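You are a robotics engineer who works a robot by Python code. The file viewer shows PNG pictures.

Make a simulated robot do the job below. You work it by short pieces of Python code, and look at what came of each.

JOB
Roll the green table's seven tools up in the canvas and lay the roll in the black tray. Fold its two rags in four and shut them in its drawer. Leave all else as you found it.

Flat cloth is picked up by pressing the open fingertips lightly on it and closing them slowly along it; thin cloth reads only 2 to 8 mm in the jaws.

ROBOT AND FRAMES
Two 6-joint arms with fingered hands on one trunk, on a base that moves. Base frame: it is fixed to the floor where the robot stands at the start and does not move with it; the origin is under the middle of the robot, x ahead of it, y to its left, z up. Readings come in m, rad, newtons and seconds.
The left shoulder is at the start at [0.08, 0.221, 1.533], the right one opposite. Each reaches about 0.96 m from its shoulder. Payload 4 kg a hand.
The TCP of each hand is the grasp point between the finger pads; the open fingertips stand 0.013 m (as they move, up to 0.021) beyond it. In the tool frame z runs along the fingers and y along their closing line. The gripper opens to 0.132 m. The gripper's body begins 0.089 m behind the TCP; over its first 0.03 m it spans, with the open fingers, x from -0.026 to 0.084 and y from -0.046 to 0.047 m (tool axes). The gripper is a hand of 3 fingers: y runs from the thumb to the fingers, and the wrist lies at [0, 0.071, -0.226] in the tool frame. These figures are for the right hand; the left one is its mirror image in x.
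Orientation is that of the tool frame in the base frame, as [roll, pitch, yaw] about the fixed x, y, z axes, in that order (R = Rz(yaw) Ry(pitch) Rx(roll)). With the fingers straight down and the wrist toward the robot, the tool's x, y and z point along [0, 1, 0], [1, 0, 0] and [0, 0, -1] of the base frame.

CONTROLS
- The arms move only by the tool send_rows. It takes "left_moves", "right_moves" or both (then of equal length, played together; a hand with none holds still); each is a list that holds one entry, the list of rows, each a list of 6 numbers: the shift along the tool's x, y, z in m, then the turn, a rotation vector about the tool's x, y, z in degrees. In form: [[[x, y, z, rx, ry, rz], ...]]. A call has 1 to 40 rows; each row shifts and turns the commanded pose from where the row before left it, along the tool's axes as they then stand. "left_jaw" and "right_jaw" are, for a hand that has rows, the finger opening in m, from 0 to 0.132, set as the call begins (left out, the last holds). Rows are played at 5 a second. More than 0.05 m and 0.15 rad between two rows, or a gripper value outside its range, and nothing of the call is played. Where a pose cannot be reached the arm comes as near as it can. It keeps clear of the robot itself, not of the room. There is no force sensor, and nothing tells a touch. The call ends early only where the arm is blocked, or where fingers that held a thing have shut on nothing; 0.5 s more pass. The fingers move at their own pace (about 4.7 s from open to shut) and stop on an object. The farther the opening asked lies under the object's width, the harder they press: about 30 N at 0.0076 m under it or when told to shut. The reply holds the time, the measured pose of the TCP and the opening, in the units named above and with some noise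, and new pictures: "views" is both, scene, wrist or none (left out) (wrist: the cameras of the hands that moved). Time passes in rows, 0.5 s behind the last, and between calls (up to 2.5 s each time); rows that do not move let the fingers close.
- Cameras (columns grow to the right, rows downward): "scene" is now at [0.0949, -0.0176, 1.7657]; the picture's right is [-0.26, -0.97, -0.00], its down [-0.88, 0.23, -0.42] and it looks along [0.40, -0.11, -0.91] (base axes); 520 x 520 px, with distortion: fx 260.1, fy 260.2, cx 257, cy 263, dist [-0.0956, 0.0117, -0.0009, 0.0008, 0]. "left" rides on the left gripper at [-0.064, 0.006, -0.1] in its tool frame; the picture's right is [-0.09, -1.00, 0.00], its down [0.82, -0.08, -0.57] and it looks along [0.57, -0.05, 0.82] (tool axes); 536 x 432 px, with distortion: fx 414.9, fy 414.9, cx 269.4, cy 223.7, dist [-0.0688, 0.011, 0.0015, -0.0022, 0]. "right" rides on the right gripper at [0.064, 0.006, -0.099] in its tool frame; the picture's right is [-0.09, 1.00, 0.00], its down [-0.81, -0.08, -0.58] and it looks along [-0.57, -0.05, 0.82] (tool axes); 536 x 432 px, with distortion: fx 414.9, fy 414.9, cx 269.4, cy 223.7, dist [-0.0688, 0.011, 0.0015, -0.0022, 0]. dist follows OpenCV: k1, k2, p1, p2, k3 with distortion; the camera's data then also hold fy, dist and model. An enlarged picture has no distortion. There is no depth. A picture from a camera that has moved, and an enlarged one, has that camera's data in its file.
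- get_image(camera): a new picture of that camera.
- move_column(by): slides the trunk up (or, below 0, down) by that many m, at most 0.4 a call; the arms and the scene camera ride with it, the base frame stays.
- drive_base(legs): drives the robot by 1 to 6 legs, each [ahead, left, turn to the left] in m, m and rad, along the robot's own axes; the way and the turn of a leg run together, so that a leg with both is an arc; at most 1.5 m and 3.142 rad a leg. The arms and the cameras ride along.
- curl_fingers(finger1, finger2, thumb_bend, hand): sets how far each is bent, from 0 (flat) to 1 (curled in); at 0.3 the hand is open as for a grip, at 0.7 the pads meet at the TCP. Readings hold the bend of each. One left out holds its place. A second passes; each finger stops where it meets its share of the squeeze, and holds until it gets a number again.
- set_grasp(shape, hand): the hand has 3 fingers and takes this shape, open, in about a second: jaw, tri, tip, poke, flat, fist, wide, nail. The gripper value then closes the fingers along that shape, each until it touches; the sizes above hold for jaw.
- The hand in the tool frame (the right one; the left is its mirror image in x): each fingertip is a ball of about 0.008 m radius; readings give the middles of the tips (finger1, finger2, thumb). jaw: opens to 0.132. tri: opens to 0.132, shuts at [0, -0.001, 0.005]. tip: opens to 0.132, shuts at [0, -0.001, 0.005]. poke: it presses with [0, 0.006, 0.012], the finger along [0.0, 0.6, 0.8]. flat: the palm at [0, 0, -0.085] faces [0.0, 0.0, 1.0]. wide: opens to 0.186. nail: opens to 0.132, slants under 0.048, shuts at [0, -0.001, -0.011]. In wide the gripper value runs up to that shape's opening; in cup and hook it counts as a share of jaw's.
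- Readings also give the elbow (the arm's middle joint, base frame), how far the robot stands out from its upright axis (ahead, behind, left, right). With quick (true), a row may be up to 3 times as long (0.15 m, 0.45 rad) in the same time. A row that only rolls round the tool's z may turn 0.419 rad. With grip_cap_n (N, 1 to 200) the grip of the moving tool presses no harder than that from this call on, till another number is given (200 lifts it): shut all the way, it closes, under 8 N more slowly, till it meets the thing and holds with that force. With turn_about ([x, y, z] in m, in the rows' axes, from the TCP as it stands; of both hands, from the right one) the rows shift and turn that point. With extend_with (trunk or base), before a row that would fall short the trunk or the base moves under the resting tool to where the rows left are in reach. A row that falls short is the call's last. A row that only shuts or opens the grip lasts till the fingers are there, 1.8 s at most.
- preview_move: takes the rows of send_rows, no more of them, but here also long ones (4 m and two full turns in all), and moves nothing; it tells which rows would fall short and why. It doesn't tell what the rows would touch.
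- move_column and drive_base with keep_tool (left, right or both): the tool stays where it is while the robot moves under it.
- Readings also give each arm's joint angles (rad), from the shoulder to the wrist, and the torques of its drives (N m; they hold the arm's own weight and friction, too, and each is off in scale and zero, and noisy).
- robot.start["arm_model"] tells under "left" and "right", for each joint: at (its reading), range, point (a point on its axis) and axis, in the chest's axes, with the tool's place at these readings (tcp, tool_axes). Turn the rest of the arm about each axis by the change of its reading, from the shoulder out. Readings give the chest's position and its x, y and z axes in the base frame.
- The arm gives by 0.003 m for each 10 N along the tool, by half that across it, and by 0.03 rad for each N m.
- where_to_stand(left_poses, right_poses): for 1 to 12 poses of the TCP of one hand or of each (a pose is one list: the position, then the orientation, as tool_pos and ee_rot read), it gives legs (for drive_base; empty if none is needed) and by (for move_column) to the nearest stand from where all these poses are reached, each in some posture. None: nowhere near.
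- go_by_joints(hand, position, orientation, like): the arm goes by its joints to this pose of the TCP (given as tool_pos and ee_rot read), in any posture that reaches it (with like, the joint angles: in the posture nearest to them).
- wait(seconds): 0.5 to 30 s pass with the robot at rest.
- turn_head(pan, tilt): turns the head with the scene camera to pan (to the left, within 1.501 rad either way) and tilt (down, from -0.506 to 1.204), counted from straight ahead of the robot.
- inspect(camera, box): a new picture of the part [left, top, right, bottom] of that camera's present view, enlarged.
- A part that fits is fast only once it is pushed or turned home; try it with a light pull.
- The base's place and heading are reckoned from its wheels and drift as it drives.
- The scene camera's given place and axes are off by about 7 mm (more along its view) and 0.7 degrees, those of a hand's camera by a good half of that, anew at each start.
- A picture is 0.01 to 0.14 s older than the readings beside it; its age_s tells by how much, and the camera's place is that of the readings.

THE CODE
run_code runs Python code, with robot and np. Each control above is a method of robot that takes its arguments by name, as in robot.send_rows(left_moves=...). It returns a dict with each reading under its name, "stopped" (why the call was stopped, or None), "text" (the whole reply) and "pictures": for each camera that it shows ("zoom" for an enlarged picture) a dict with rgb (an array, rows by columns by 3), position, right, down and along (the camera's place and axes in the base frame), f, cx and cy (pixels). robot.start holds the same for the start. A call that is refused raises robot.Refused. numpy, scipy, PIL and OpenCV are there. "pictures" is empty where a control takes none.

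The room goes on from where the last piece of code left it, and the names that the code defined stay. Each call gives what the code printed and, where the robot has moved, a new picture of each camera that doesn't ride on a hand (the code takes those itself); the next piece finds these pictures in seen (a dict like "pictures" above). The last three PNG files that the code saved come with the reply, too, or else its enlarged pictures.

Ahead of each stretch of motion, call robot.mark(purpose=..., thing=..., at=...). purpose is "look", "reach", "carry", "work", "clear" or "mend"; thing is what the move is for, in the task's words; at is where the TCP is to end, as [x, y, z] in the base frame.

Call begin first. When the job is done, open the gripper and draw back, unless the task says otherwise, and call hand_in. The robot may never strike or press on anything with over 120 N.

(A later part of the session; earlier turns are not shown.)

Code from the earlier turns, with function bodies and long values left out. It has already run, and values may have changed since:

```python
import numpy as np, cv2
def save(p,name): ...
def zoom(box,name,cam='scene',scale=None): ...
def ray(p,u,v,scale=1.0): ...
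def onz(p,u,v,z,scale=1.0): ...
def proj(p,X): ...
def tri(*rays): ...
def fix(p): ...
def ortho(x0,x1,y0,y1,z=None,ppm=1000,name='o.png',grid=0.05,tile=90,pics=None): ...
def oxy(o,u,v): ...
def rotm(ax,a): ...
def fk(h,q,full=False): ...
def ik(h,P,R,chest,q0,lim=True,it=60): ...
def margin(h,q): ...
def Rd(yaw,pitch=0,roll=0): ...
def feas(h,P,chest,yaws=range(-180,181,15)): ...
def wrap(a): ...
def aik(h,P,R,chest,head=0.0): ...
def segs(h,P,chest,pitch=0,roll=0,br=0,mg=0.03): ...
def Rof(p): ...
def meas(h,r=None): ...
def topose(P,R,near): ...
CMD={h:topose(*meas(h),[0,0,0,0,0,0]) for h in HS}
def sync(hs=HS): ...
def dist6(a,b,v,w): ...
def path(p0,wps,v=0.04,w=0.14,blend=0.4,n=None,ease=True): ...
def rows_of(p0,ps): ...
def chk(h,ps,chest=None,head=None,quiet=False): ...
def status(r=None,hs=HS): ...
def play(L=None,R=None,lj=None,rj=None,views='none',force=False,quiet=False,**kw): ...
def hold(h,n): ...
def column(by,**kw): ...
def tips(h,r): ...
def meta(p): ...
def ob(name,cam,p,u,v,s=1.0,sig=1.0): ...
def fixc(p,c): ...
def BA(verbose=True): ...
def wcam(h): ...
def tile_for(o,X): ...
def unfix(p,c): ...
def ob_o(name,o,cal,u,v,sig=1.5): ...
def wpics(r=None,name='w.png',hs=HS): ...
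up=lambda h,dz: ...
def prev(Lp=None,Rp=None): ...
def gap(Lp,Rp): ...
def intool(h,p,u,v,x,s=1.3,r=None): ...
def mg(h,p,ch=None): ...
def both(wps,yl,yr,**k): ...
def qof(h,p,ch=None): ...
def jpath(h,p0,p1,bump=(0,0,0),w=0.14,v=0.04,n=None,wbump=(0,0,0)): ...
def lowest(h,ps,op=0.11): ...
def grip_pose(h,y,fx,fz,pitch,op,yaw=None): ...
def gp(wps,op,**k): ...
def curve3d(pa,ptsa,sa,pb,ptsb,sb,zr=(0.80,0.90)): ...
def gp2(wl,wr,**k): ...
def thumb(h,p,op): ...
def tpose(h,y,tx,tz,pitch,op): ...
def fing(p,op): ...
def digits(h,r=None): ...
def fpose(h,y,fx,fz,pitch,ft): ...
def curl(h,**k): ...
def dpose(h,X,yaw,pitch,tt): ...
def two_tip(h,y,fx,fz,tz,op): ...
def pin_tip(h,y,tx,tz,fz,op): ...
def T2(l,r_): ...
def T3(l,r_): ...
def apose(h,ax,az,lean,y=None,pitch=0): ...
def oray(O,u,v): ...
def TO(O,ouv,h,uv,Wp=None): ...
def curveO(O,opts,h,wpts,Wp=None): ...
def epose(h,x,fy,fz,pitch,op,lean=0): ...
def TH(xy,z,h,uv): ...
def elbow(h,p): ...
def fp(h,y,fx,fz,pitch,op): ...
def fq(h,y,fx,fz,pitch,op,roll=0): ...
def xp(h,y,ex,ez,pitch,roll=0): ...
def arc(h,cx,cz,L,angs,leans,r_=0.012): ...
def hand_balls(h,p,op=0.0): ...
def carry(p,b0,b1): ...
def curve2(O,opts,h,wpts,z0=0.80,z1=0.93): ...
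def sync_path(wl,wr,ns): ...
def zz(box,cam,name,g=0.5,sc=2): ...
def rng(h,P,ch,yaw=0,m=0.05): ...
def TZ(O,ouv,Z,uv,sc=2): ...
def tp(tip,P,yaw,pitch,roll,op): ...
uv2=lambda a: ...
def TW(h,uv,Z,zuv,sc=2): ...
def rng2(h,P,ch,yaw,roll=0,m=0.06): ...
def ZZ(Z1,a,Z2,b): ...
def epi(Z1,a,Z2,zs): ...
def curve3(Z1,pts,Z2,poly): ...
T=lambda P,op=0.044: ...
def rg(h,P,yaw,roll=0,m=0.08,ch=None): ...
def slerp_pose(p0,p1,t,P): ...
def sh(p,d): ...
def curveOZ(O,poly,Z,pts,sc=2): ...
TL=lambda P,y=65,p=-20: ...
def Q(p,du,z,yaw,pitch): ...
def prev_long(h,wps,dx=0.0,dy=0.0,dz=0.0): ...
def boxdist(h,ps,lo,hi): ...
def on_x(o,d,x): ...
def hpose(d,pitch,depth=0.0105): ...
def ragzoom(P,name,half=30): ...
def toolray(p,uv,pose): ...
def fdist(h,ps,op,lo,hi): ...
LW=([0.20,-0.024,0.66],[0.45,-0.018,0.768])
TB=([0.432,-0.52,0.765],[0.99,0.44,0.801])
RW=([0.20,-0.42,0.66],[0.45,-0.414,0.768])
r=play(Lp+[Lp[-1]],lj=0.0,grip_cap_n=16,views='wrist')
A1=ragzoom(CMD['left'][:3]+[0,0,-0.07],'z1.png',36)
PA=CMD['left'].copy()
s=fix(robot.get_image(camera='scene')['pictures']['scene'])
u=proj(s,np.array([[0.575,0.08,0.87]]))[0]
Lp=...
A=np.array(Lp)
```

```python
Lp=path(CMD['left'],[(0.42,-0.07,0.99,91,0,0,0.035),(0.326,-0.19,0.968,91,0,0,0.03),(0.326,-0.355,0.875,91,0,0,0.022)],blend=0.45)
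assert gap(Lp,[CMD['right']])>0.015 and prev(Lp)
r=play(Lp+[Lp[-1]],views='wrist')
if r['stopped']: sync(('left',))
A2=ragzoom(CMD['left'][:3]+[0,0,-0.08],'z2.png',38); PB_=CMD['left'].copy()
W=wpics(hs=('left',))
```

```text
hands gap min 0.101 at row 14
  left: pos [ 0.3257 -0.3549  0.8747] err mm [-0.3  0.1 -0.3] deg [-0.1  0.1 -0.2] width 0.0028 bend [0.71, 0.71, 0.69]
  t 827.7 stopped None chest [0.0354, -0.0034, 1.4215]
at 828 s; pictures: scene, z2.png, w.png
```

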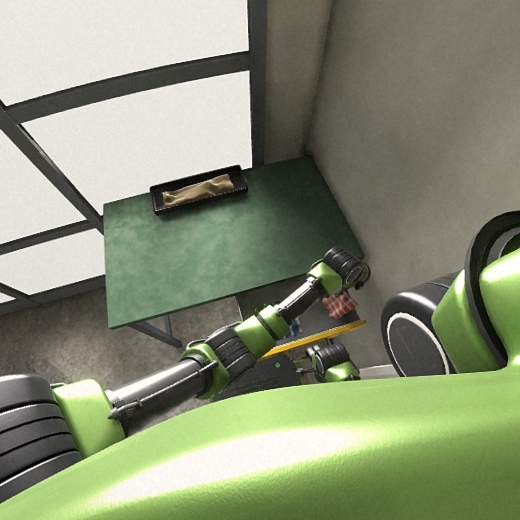

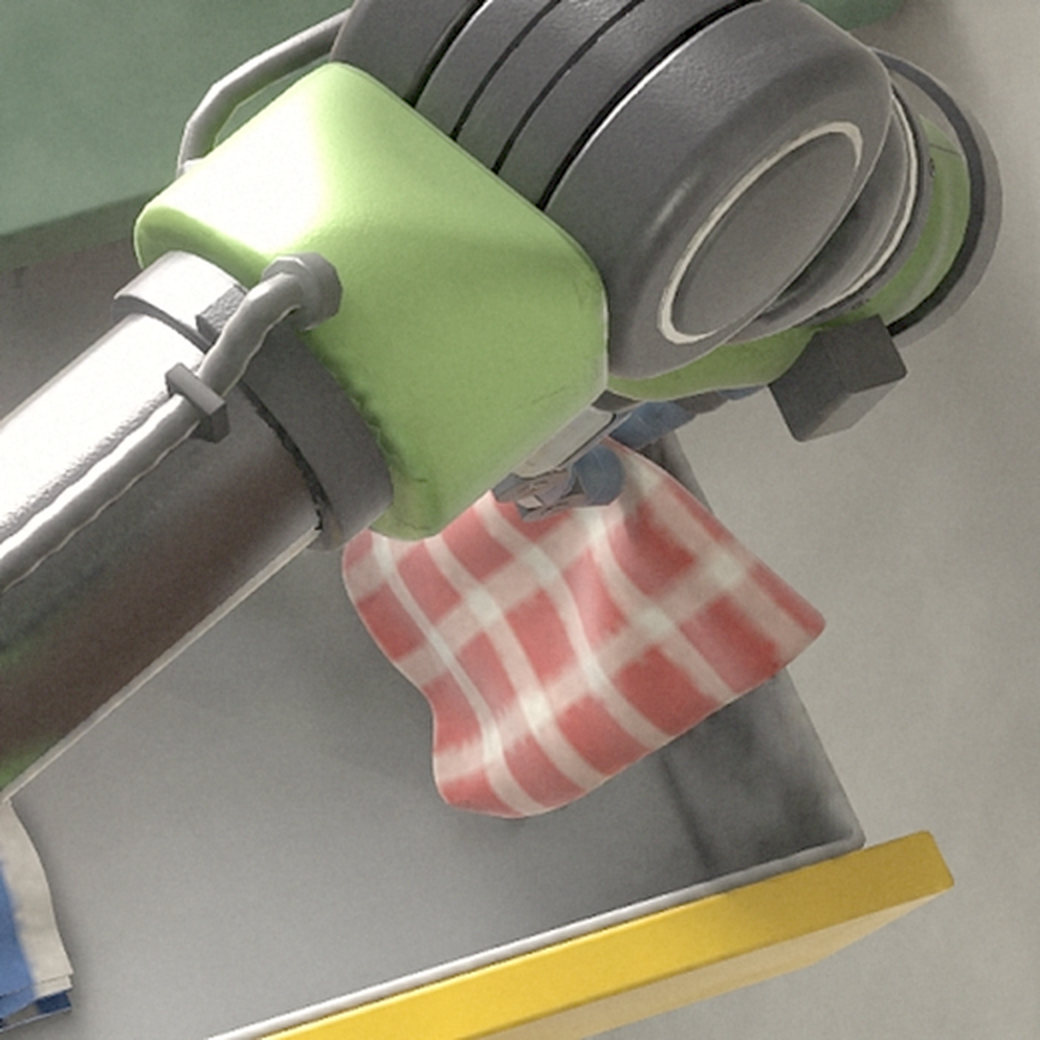

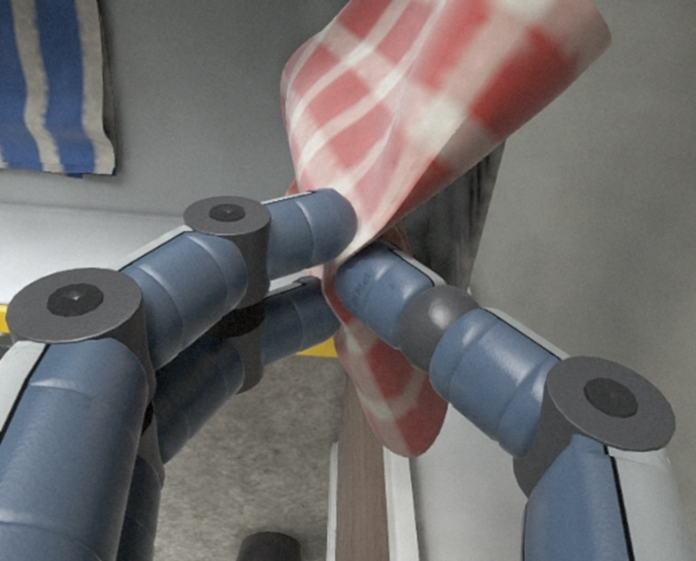

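```python
for nm_,a,b in [('near corner left half',(550,882),(442,798)),('near corner tip',(610,888),(525,816)),('keel',(484,695),(345,575)),('spine near end',(690,592),(824,622))]:
    X,e=tri(toolray(A1,a,PA),toolray(A2,b,PB_)); print(nm_,np.round(X,3),np.round(e,4))
X,e=tri(toolray(A1,(484,695),PA),(lambda o_,d_:(o_-PB_[:3],d_))(*ray(W['left'],282,80,1.3))); print('keel w',np.round(X,3),e)
for nm_,a in [('right half near',(715,882)),('right half far',(778,465))]:
    o_,d_=toolray(A1,a,PA); print(nm_,[np.round(o_+d_*(-L-o_[2])/d_[2],3) for L in (0.14,0.15)])
```

```text
near corner left half [-0.053  0.025 -0.145] [0.0014 0.0014]
near corner tip [-0.065  0.009 -0.133] [0.0017 0.0017]
keel [ 0.008  0.03  -0.144] [0.0039 0.0039]
spine near end [-0.059 -0.038 -0.018] [0.0001 0.0001]
keel w [ 0.005  0.03  -0.144] [0.0022073975935665542, 0.0022073975935665495]
right half near [array([-0.065, -0.017, -0.14 ]), array([-0.06 , -0.015, -0.15 ])]
right half far [array([ 0.051, -0.052, -0.14 ]), array([ 0.058, -0.051, -0.15 ])]
at 828 s; pictures: none, as the robot has not moved
```

```python
Lp=path(CMD['left'],[(0.326,-0.395,0.842,91,0,0,0.012),(0.326,-0.388,0.825,91,0,0,0.008),(0.326,-0.335,0.803,91,5,0,0.012),(0.326,-0.262,0.768,91,14,0,0.014)],blend=0.3)
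print(len(Lp),fdist('left',Lp,0,*RW),fdist('left',Lp,0,*TB))
assert gap(Lp,[CMD['right']])>0.015 and prev(Lp)
r=play(Lp,views='wrist')
if r['stopped']: sync(('left',))
A2=ragzoom(np.array([0.32,-0.30,0.70]),'z2.png',40)
W=wpics(hs=('left',))
```

```text
18 (0.0472, 8) (0.059, 13)
  hands gap min 0.072 at row 13
  left: pos [ 0.3258 -0.2623  0.7672] err mm [-0.2 -0.3 -0.8] deg [-0.2 -0.  -0.2] width 0.0028 bend [0.71, 0.71, 0.69]
  t 835.0 stopped None chest [0.0352, -0.0029, 1.4215]
at 836 s; pictures: scene, z2.png, w.png
```

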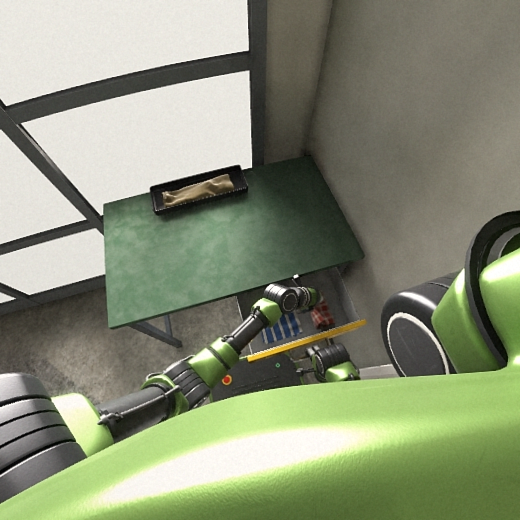

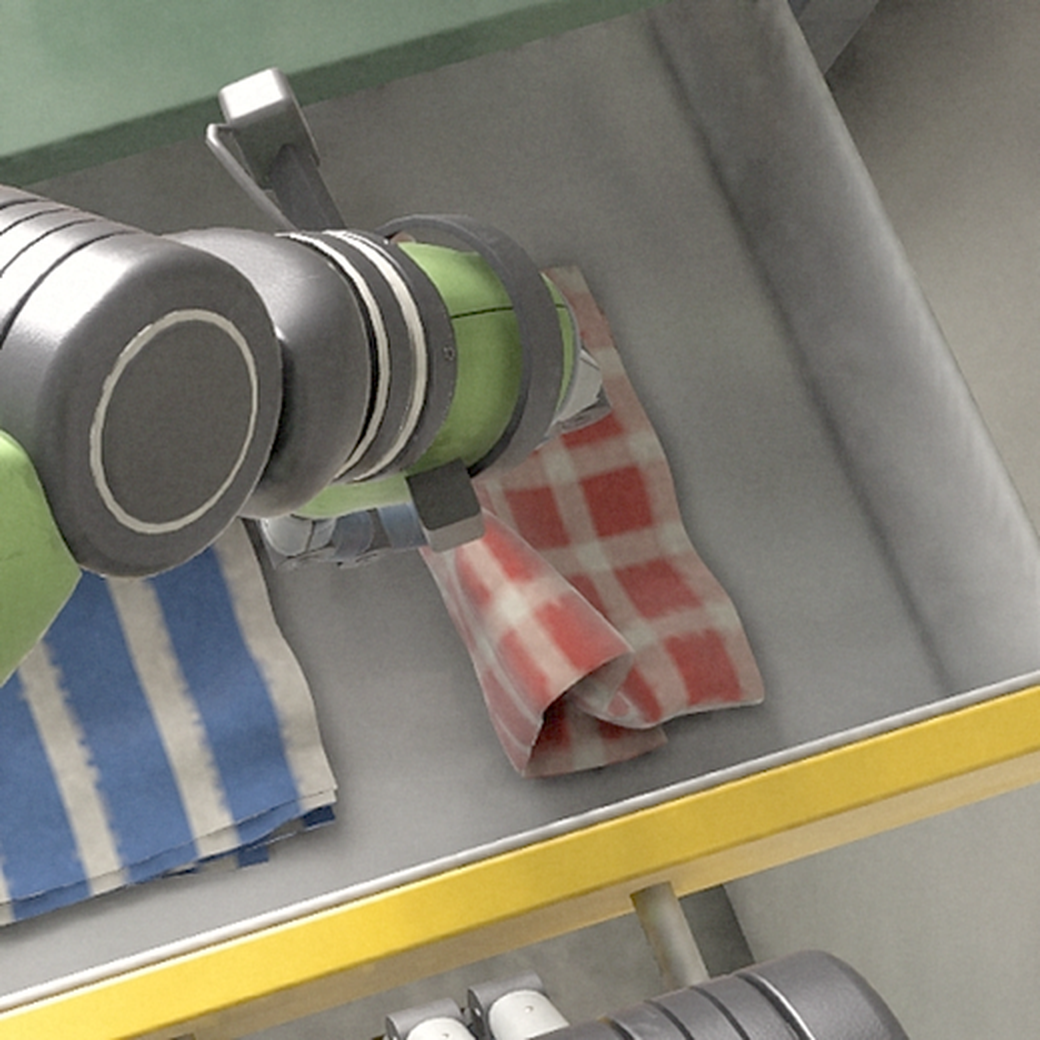

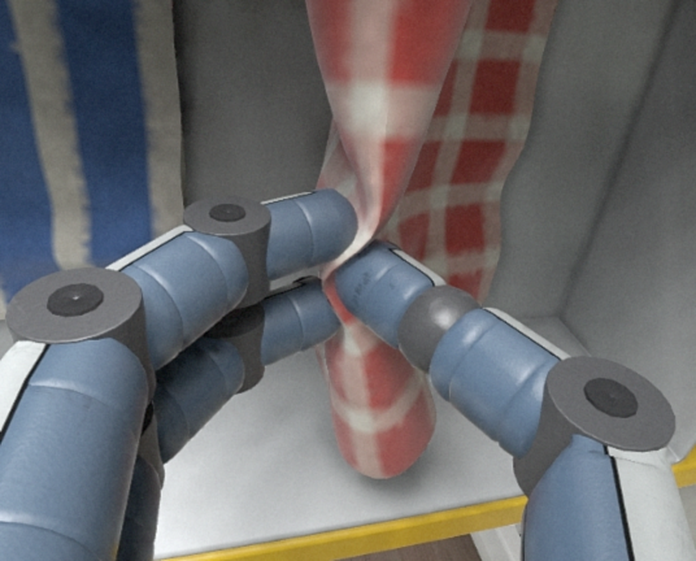

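```python
Lp=path(CMD['left'],[(0.326,-0.228,0.752,86,22,0,0.012),(0.326,-0.205,0.728,83,28,0,0.012)],blend=0.3)
print(len(Lp),fdist('left',Lp,0,*LW),fdist('left',Lp,0,*TB))
assert gap(Lp,[CMD['right']])>0.015 and prev(Lp)
r=play(Lp,views='wrist')
if r['stopped']: sync(('left',))
A2=ragzoom(np.array([0.32,-0.27,0.70]),'z2.png',36)
W=wpics(hs=('left',))
```

```text
7 (0.0619, 15) (0.0145, 13)
  hands gap min 0.087 at row 0
  left: pos [ 0.3253 -0.2052  0.7273] err mm [-0.7 -0.2 -0.7] deg [-0.3 -0.3 -0.1] width 0.0028 bend [0.71, 0.71, 0.69]
  t 840.7 stopped None chest [0.0352, -0.0026, 1.4215]
at 841 s; pictures: scene, z2.png, w.png
```

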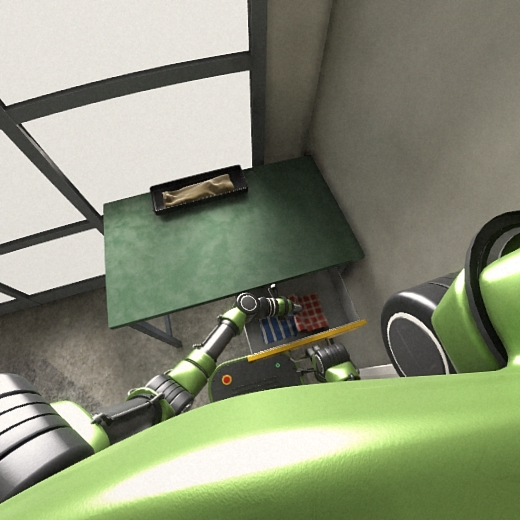

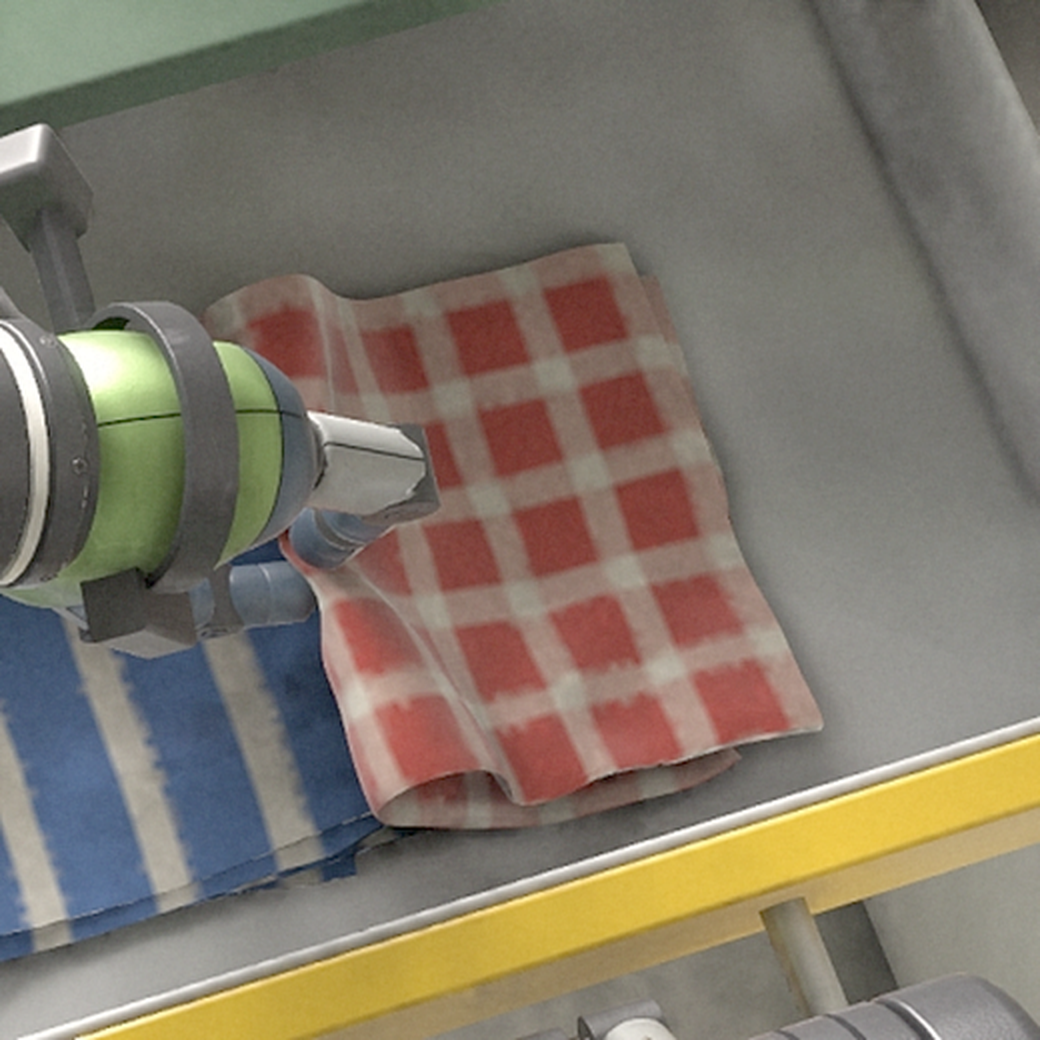

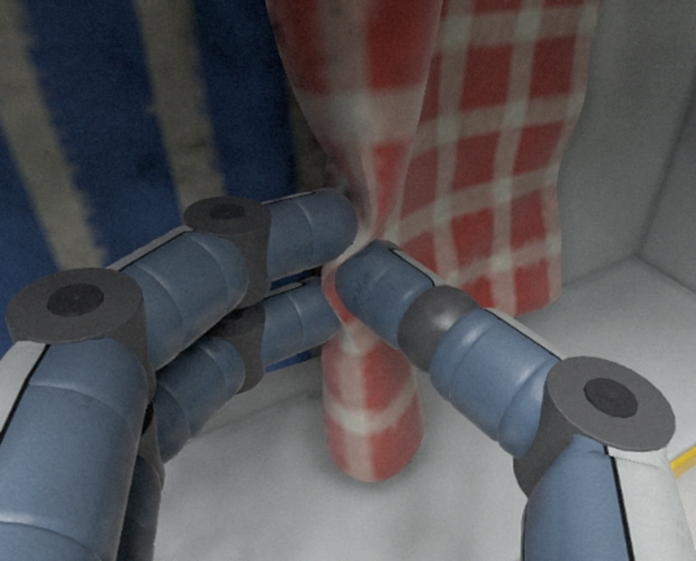

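```python
Lp=path(CMD['left'],[(0.326,-0.188,0.706,84,30,0,0.009)])
print(len(Lp),fdist('left',Lp,0,*LW),fdist('left',Lp,0,*TB))
assert gap(Lp,[CMD['right']])>0.015 and prev(Lp)
r=play(Lp)
if r['stopped']: sync(('left',))
robot.mark(purpose='clear',thing='red rag',at=[0.30,0.10,0.93])
c=CMD['left'].copy(); p1=np.array((0.326,-0.182,0.711,84,30,0))
r=play([c+(p1-c)*t for t in (0.2,0.5,0.8,1)],lj=0.024,views='wrist')
if r['stopped']: sync(('left',))
A2=ragzoom(np.array([0.32,-0.25,0.70]),'z2.png',36)
W=wpics(hs=('left',))
```

```text
5 (0.0333, 15) (0.008, 13)
  hands gap min 0.098 at row 0
  left: pos [ 0.3258 -0.1879  0.7048] err mm [-0.2  0.1 -1.2] deg [-0.1 -0.2 -0.3] width 0.0028 bend [0.71, 0.71, 0.69]
  t 842.2 stopped None chest [0.0351, -0.0025, 1.4215]
  left: pos [ 0.3263 -0.1815  0.7097] err mm [ 0.3  0.5 -1.3] deg [-0.1 -0.3 -0.2] width 0.0239 bend [0.62, 0.62, 0.63]
  t 843.4 stopped None chest [0.0351, -0.0025, 1.4215]
at 843 s; pictures: scene, z2.png, w.png
```

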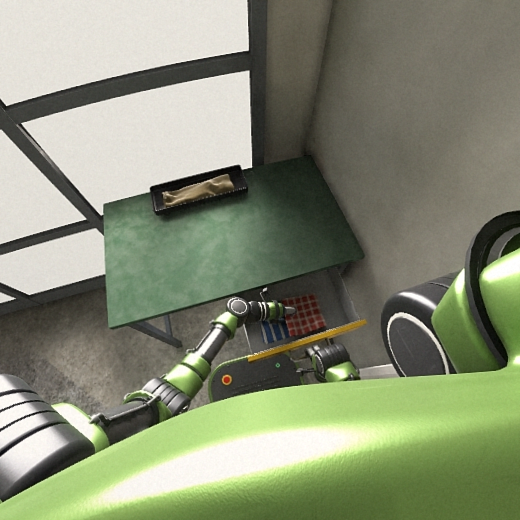

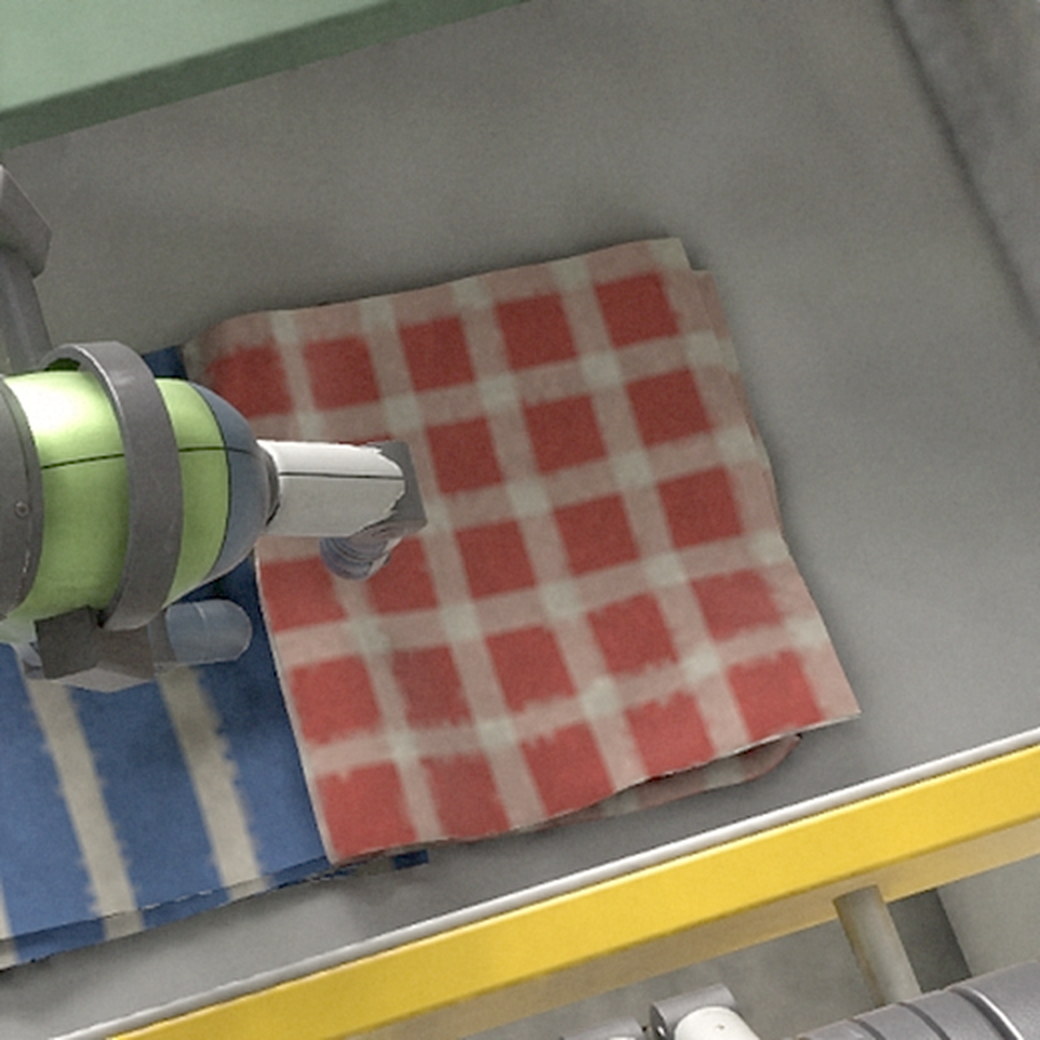

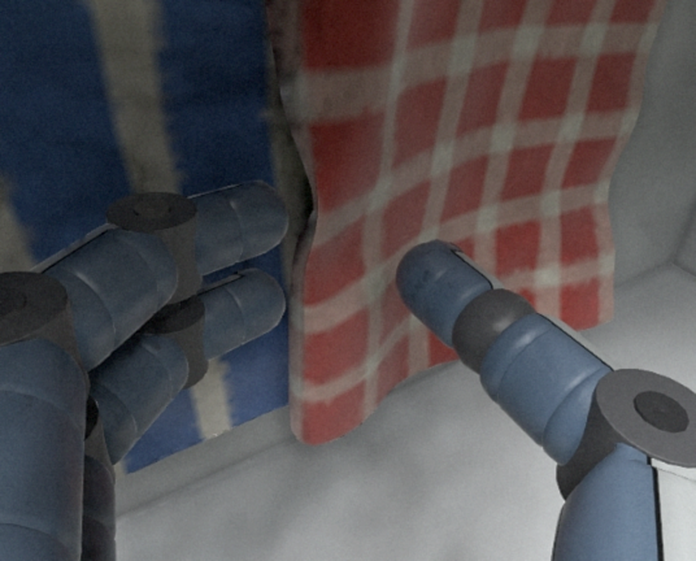

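```python
Lp=path(CMD['left'],[(0.322,-0.16,0.755,85,28,0,0.015),(0.31,-0.11,0.87,86,15,0,0.035),(0.31,0.16,0.93,80,0,0,0.04)],blend=0.4)
print(len(Lp),fdist('left',Lp,0.024,*LW),fdist('left',Lp,0.024,*TB))
assert gap(Lp,[CMD['right']])>0.015 and prev(Lp)
r=play(Lp)
o=ortho(0.21,0.46,-0.44,0.0,z=0.682,ppm=2200,tile=70,name='o2.png')
z3=ragzoom(np.array([0.28,-0.27,0.68]),'z3.png',30)
```

```text
15 (0.0461, 15) (0.0101, 13)
  hands gap min 0.102 at row 0
  left: pos [0.3101 0.1607 0.928 ] err mm [ 0.1  0.7 -2. ] deg [-0.1  0.1 -0. ] width 0.0239 bend [0.63, 0.62, 0.63]
  t 847.6 stopped None chest [0.0346, -0.0019, 1.4215]
at 848 s; pictures: scene, o2.png, z3.png
```

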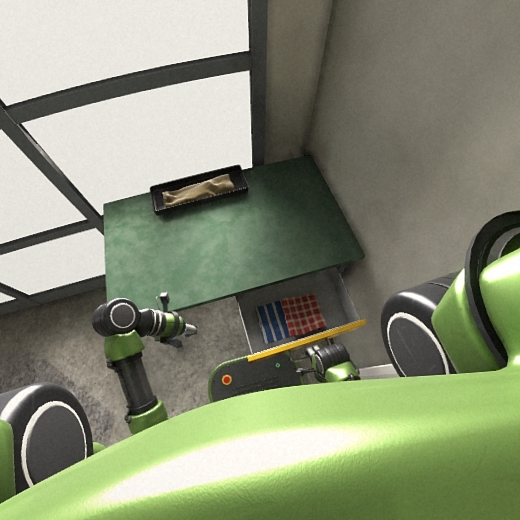

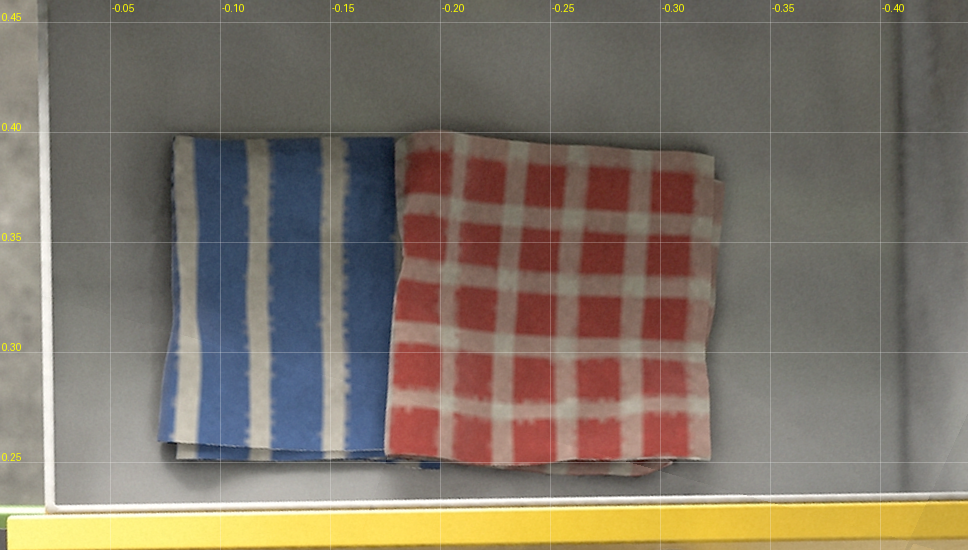

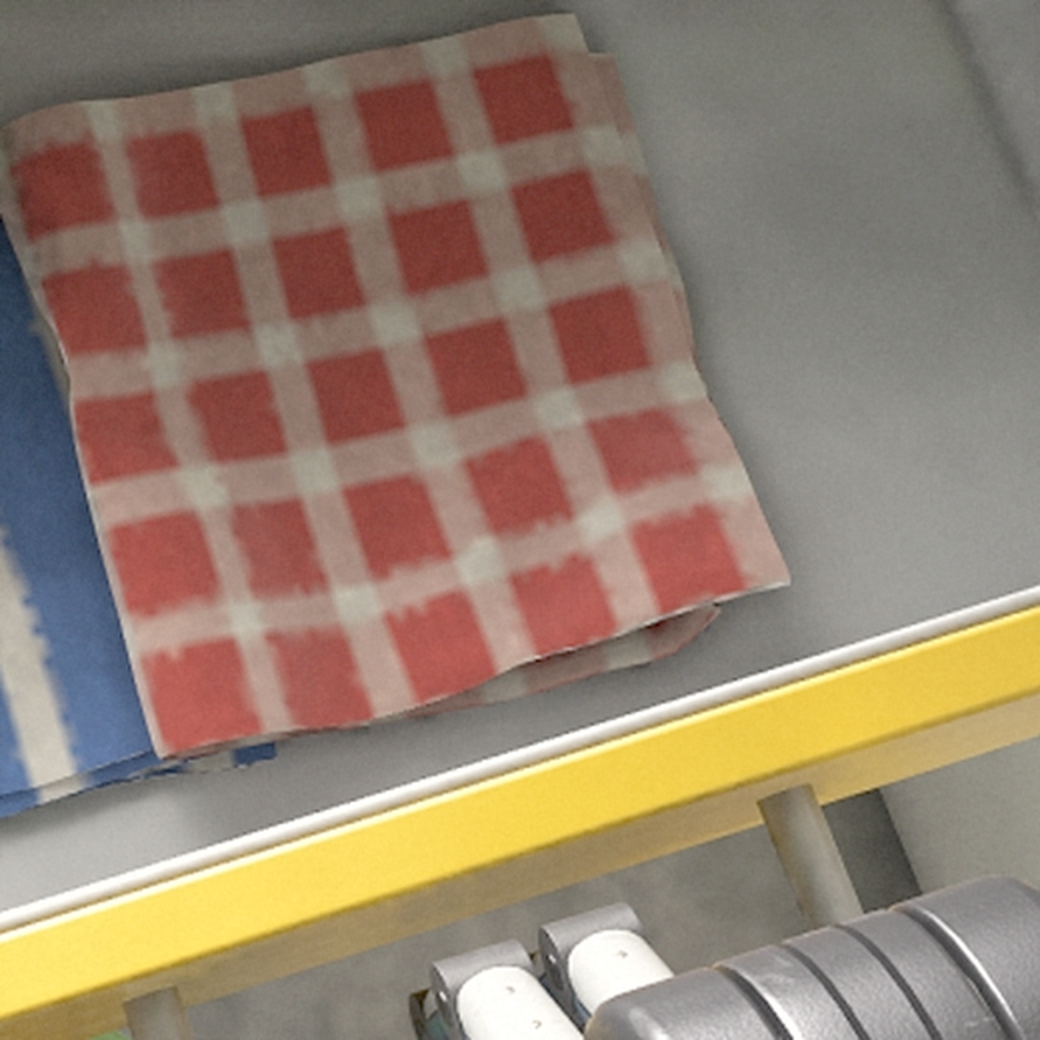

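```python
robot.mark(purpose='work',thing='drawer',at=[0.416,-0.221,0.715])
ds=[0.240,0.232,0.22,0.205,0.188,0.17,0.152,0.134,0.116,0.098,0.08,0.063,0.048,0.035,0.024,0.015,0.008]
Rp=[hpose(d,min(-26.6,max(-45,-45+(d-0.04)/0.20*18))) for d in ds]
print(fdist('right',Rp+[hpose(-0.003,-45)],0.0,*TB))
assert gap([CMD['left']],Rp)>0.015 and prev(None,Rp)
r=play(None,Rp,views='wrist')
print(r['right_joint torques'],r['right_fingertips'])
W=wpics(r,hs=('right',))
```

```text
(0.0082, 2)
  hands gap min 0.266 at row 16
  right: pos [ 0.4038 -0.2206  0.7141] err mm [-3.6  0.5 -1. ] deg [-0.1 -0.2 -0.2] width 0.0 bend [0.74, 0.74, 0.76]
  t 851.4 stopped None chest [0.0352, -0.0017, 1.4215]
[-0.23, 2.79, -0.08, 6.91, -0.03, 1.03, -0.01] [[0.0126, -0.0018, 0.002], [-0.0117, -0.0008, 0.0018], [0.0002, -0.0047, 0.0012]]
at 851 s; pictures: scene, w.png
```

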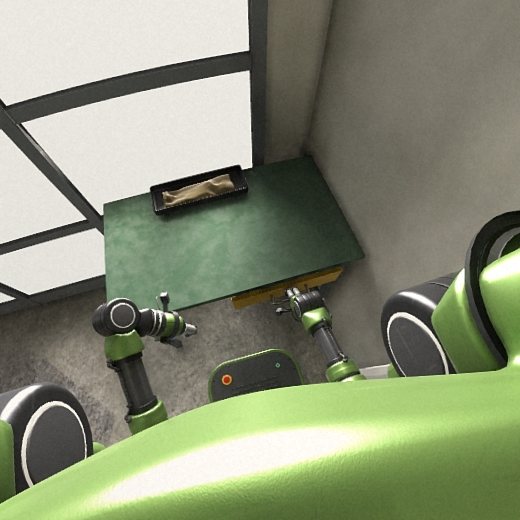

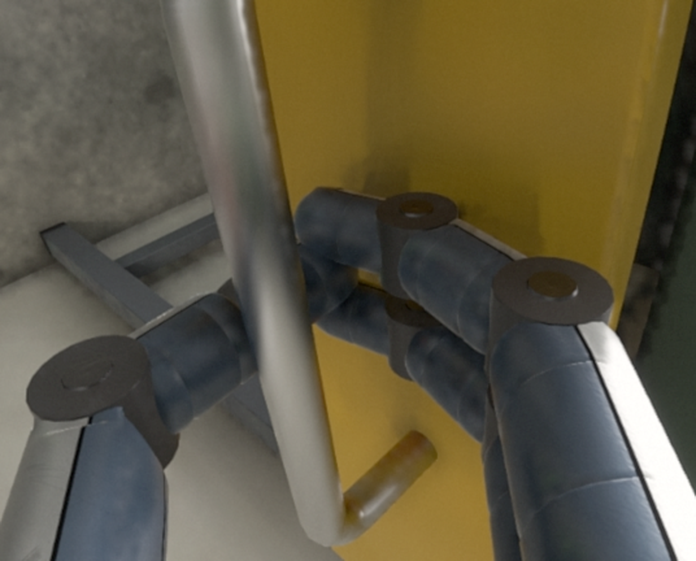

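```python
p=W['right']
for uv in [(207,20),(245,170),(280,320),(318,500)]:
    print(uv,np.round(onz(p,*uv,0.7225,1.3),4))
print('post foot',np.round(onz(p,418,448,0.7225,1.3),4))
print('front top edge',[np.round(onz(p,*uv,0.768,1.3),4) for uv in [(662,30),(622,230),(690,10),(645,200)]])
print(tips('right',r))
s=fix(robot.get_image(camera='scene')['pictures']['scene'])
u=proj(s,np.array([[0.42,-0.216,0.73]]))[0]
zs=zz([int(u[0])-65,int(u[1])-65,int(u[0])+65,int(u[1])+65],'scene','zs.png',0.6)
```

```text
(207, 20) [ 0.3775 -0.1633  0.7225]
(245, 170) [ 0.3786 -0.1854  0.7225]
(280, 320) [ 0.3794 -0.216   0.7225]
(318, 500) [ 0.3794 -0.2749  0.7225]
post foot [ 0.4193 -0.2927  0.7225]
front top edge [array([ 0.4163, -0.1683,  0.768 ]), array([ 0.4171, -0.1985,  0.768 ]), array([ 0.4272, -0.1673,  0.768 ]), array([ 0.426 , -0.1967,  0.768 ])]
[[ 0.404  -0.208   0.7114]
 [ 0.4045 -0.2323  0.7123]
 [ 0.4013 -0.2204  0.7099]]
at 851 s; pictures: zs.png
```

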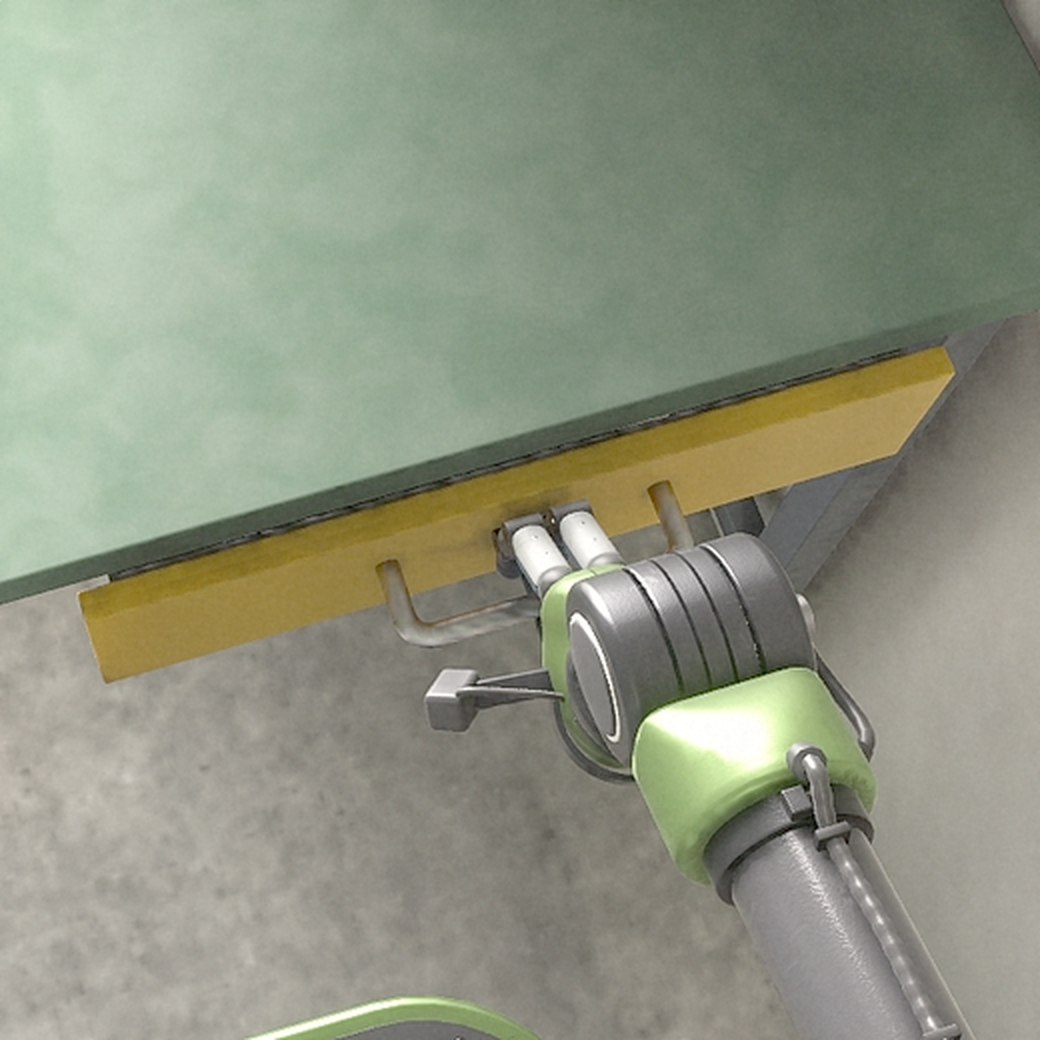

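```python
Rp=[np.array((x,-0.221,0.715,0,pi,0)) for x,pi in [(0.411,-49),(0.417,-54),(0.424,-58),(0.430,-60),(0.435,-60),(0.438,-60),(0.440,-60)]]
print(fdist('right',Rp,0.0,[0.432,-0.52,0.772],[0.99,0.44,0.801]))
assert gap([CMD['left']],Rp)>0.015 and prev(None,Rp)
r=play(None,Rp,views='wrist')
print(r['right_joint torques'],tips('right',r))
W=wpics(r,hs=('right',))
```

```text
(0.0026, 2)
  hands gap min 0.268 at row 0
  right: pos [ 0.4363 -0.2207  0.7154] err mm [-3.7  0.3  0.4] deg [-0.1 -0.1 -0.2] width 0.0 bend [0.74, 0.73, 0.74]
  t 853.3 stopped None chest [0.0344, -0.0014, 1.4215]
[0.37, 3.41, 0.17, 6.83, -0.07, 1.35, -0.02] [[ 0.4395 -0.2085  0.7136]
 [ 0.4389 -0.2329  0.7142]
 [ 0.4352 -0.2207  0.7076]]
at 853 s; pictures: scene, w.png
```

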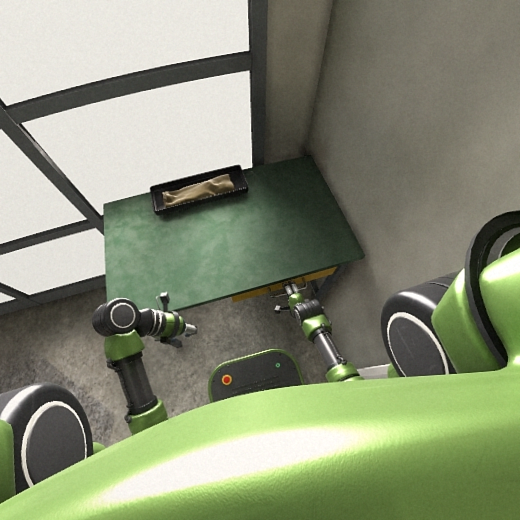

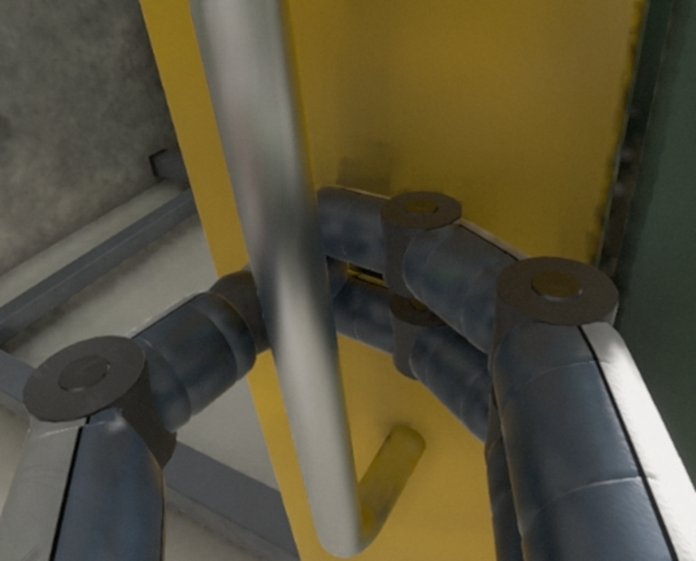

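```python
print([np.round(onz(W['right'],*uv,0.7225,1.3),4) for uv in [(243,20),(275,170),(302,320),(332,500)]])
Rp=[np.array((x,-0.221,0.715,0,-60,0)) for x in (0.4415,0.443)]
r=play(None,Rp,views='wrist')
print(r['right_joint torques'],tips('right',r))
W=wpics(r,hs=('right',))
```

```text
[array([ 0.4093, -0.1635,  0.7225]), array([ 0.4105, -0.185 ,  0.7225]), array([ 0.4106, -0.2144,  0.7225]), array([ 0.4098, -0.2703,  0.7225])]
  right: pos [ 0.4371 -0.2206  0.7157] err mm [-5.9  0.4  0.7] deg [-0.1 -0.1 -0. ] width 0.0006 bend [0.74, 0.74, 0.69]
  t 854.0 stopped None chest [0.0338, -0.0013, 1.4216]
[0.79, 4.94, -0.08, 7.46, 0.02, 1.61, -0.03] [[ 0.4382 -0.2083  0.7141]
 [ 0.4388 -0.2327  0.715 ]
 [ 0.4351 -0.2209  0.7081]]
at 854 s; pictures: scene, w.png
```

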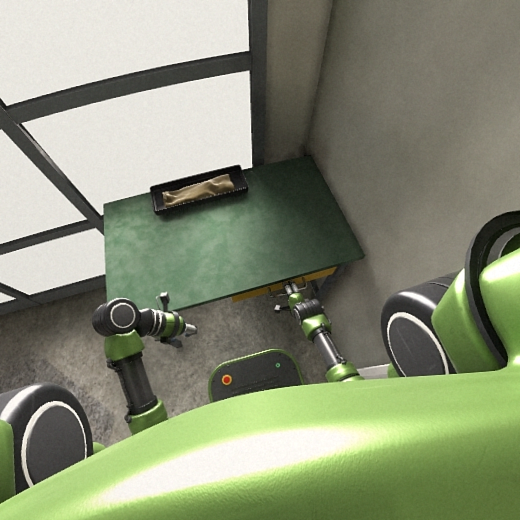

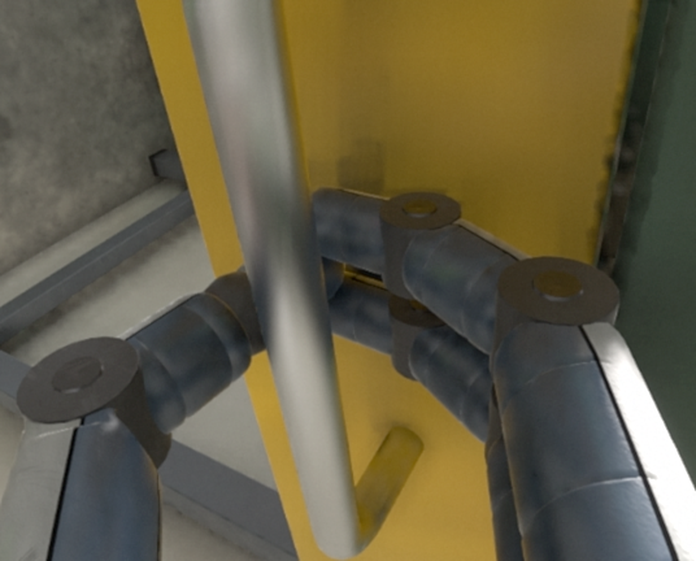

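```python
robot.mark(purpose='clear',thing='drawer',at=[0.29,-0.23,0.85])
z60=np.array([np.sin(np.radians(60)),0,-np.cos(np.radians(60))]); B2=np.array([0.4105,-0.221,0.7225])
Rp=[np.r_[0.437,-0.221,0.715,0,-60,0],np.r_[B2+0.022*z60+[0,0,0.002],0,-60,0],np.r_[B2+0.017*z60,0,-60,0],np.r_[B2+0.014*z60,0,-60,0],np.r_[B2+0.012*z60,0,-60,0]]
assert prev(None,Rp)
r=play(None,Rp,rj=0.032,views='wrist')
if r['stopped']: sync(('right',))
print(r['right_joint torques'],tips('right',r))
W=wpics(r,hs=('right',))
```

```text
right: pos [ 0.4197 -0.2205  0.7189] err mm [-1.2  0.5  2.4] deg [-0.1 -0.5 -0.2] width 0.0372 bend [0.58, 0.57, 0.6]
  t 855.6 stopped None chest [0.0345, -0.0015, 1.4216]
[0.12, 0.6, -0.16, 5.54, 0.07, 0.8, -0.1] [[ 0.4382 -0.2087  0.7403]
 [ 0.4383 -0.2324  0.7415]
 [ 0.4109 -0.2197  0.6949]]
at 856 s; pictures: scene, w.png
```

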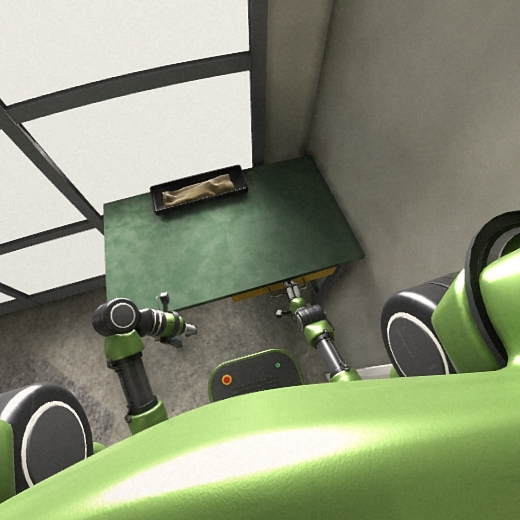

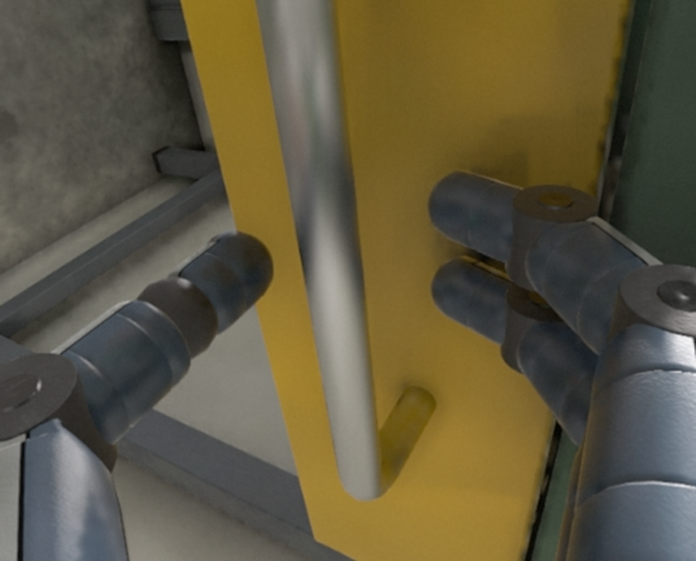

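```python
Rp=path(CMD['right'],[tuple(np.r_[B2-0.05*z60,0,-58,0])+(0.02,)],ease=False)
assert prev(None,Rp)
r=play(None,Rp)
Rp=path(CMD['right'],[(0.29,-0.225,0.80,0,-38,0,0.018)],n=12)
assert gap([CMD['left']],Rp)>0.015 and prev(None,Rp)
r=play([CMD['left'].copy()],Rp,lj=0.09,rj=0.09,views='wrist')
W=wpics(r)
s=fix(robot.get_image(camera='scene')['pictures']['scene'])
u=proj(s,np.array([[0.42,-0.216,0.73]]))[0]
zs=zz([int(u[0])-65,int(u[1])-65,int(u[0])+65,int(u[1])+65],'scene','zs.png',0.6)
u=proj(s,np.array([[0.91,0.025,0.82]]))[0]
z3=zz([int(u[0])-55,int(u[1])-55,int(u[0])+55,int(u[1])+55],'scene','z3.png',0.65)
```

```text
right: pos [ 0.3669 -0.2202  0.7489] err mm [-0.3  0.8  1.4] deg [ 0.1 -0.3 -0.1] width 0.0325 bend [0.6, 0.6, 0.6]
  t 857.1 stopped None chest [0.0348, -0.0015, 1.4215]
  hands gap min 0.259 at row 11
  left: pos [0.3103 0.1607 0.9278] err mm [ 0.3  0.7 -2.2] deg [-0.2  0.1 -0. ] width 0.0905 bend [0.43, 0.43, 0.42]
  right: pos [ 0.2897 -0.2251  0.801 ] err mm [-0.3 -0.1  1. ] deg [-0.1 -0.  -0. ] width 0.0905 bend [0.43, 0.43, 0.43]
  t 860.7 stopped None chest [0.0346, -0.0015, 1.4215]
at 861 s; pictures: scene, w.png, zs.png, z3.png
```

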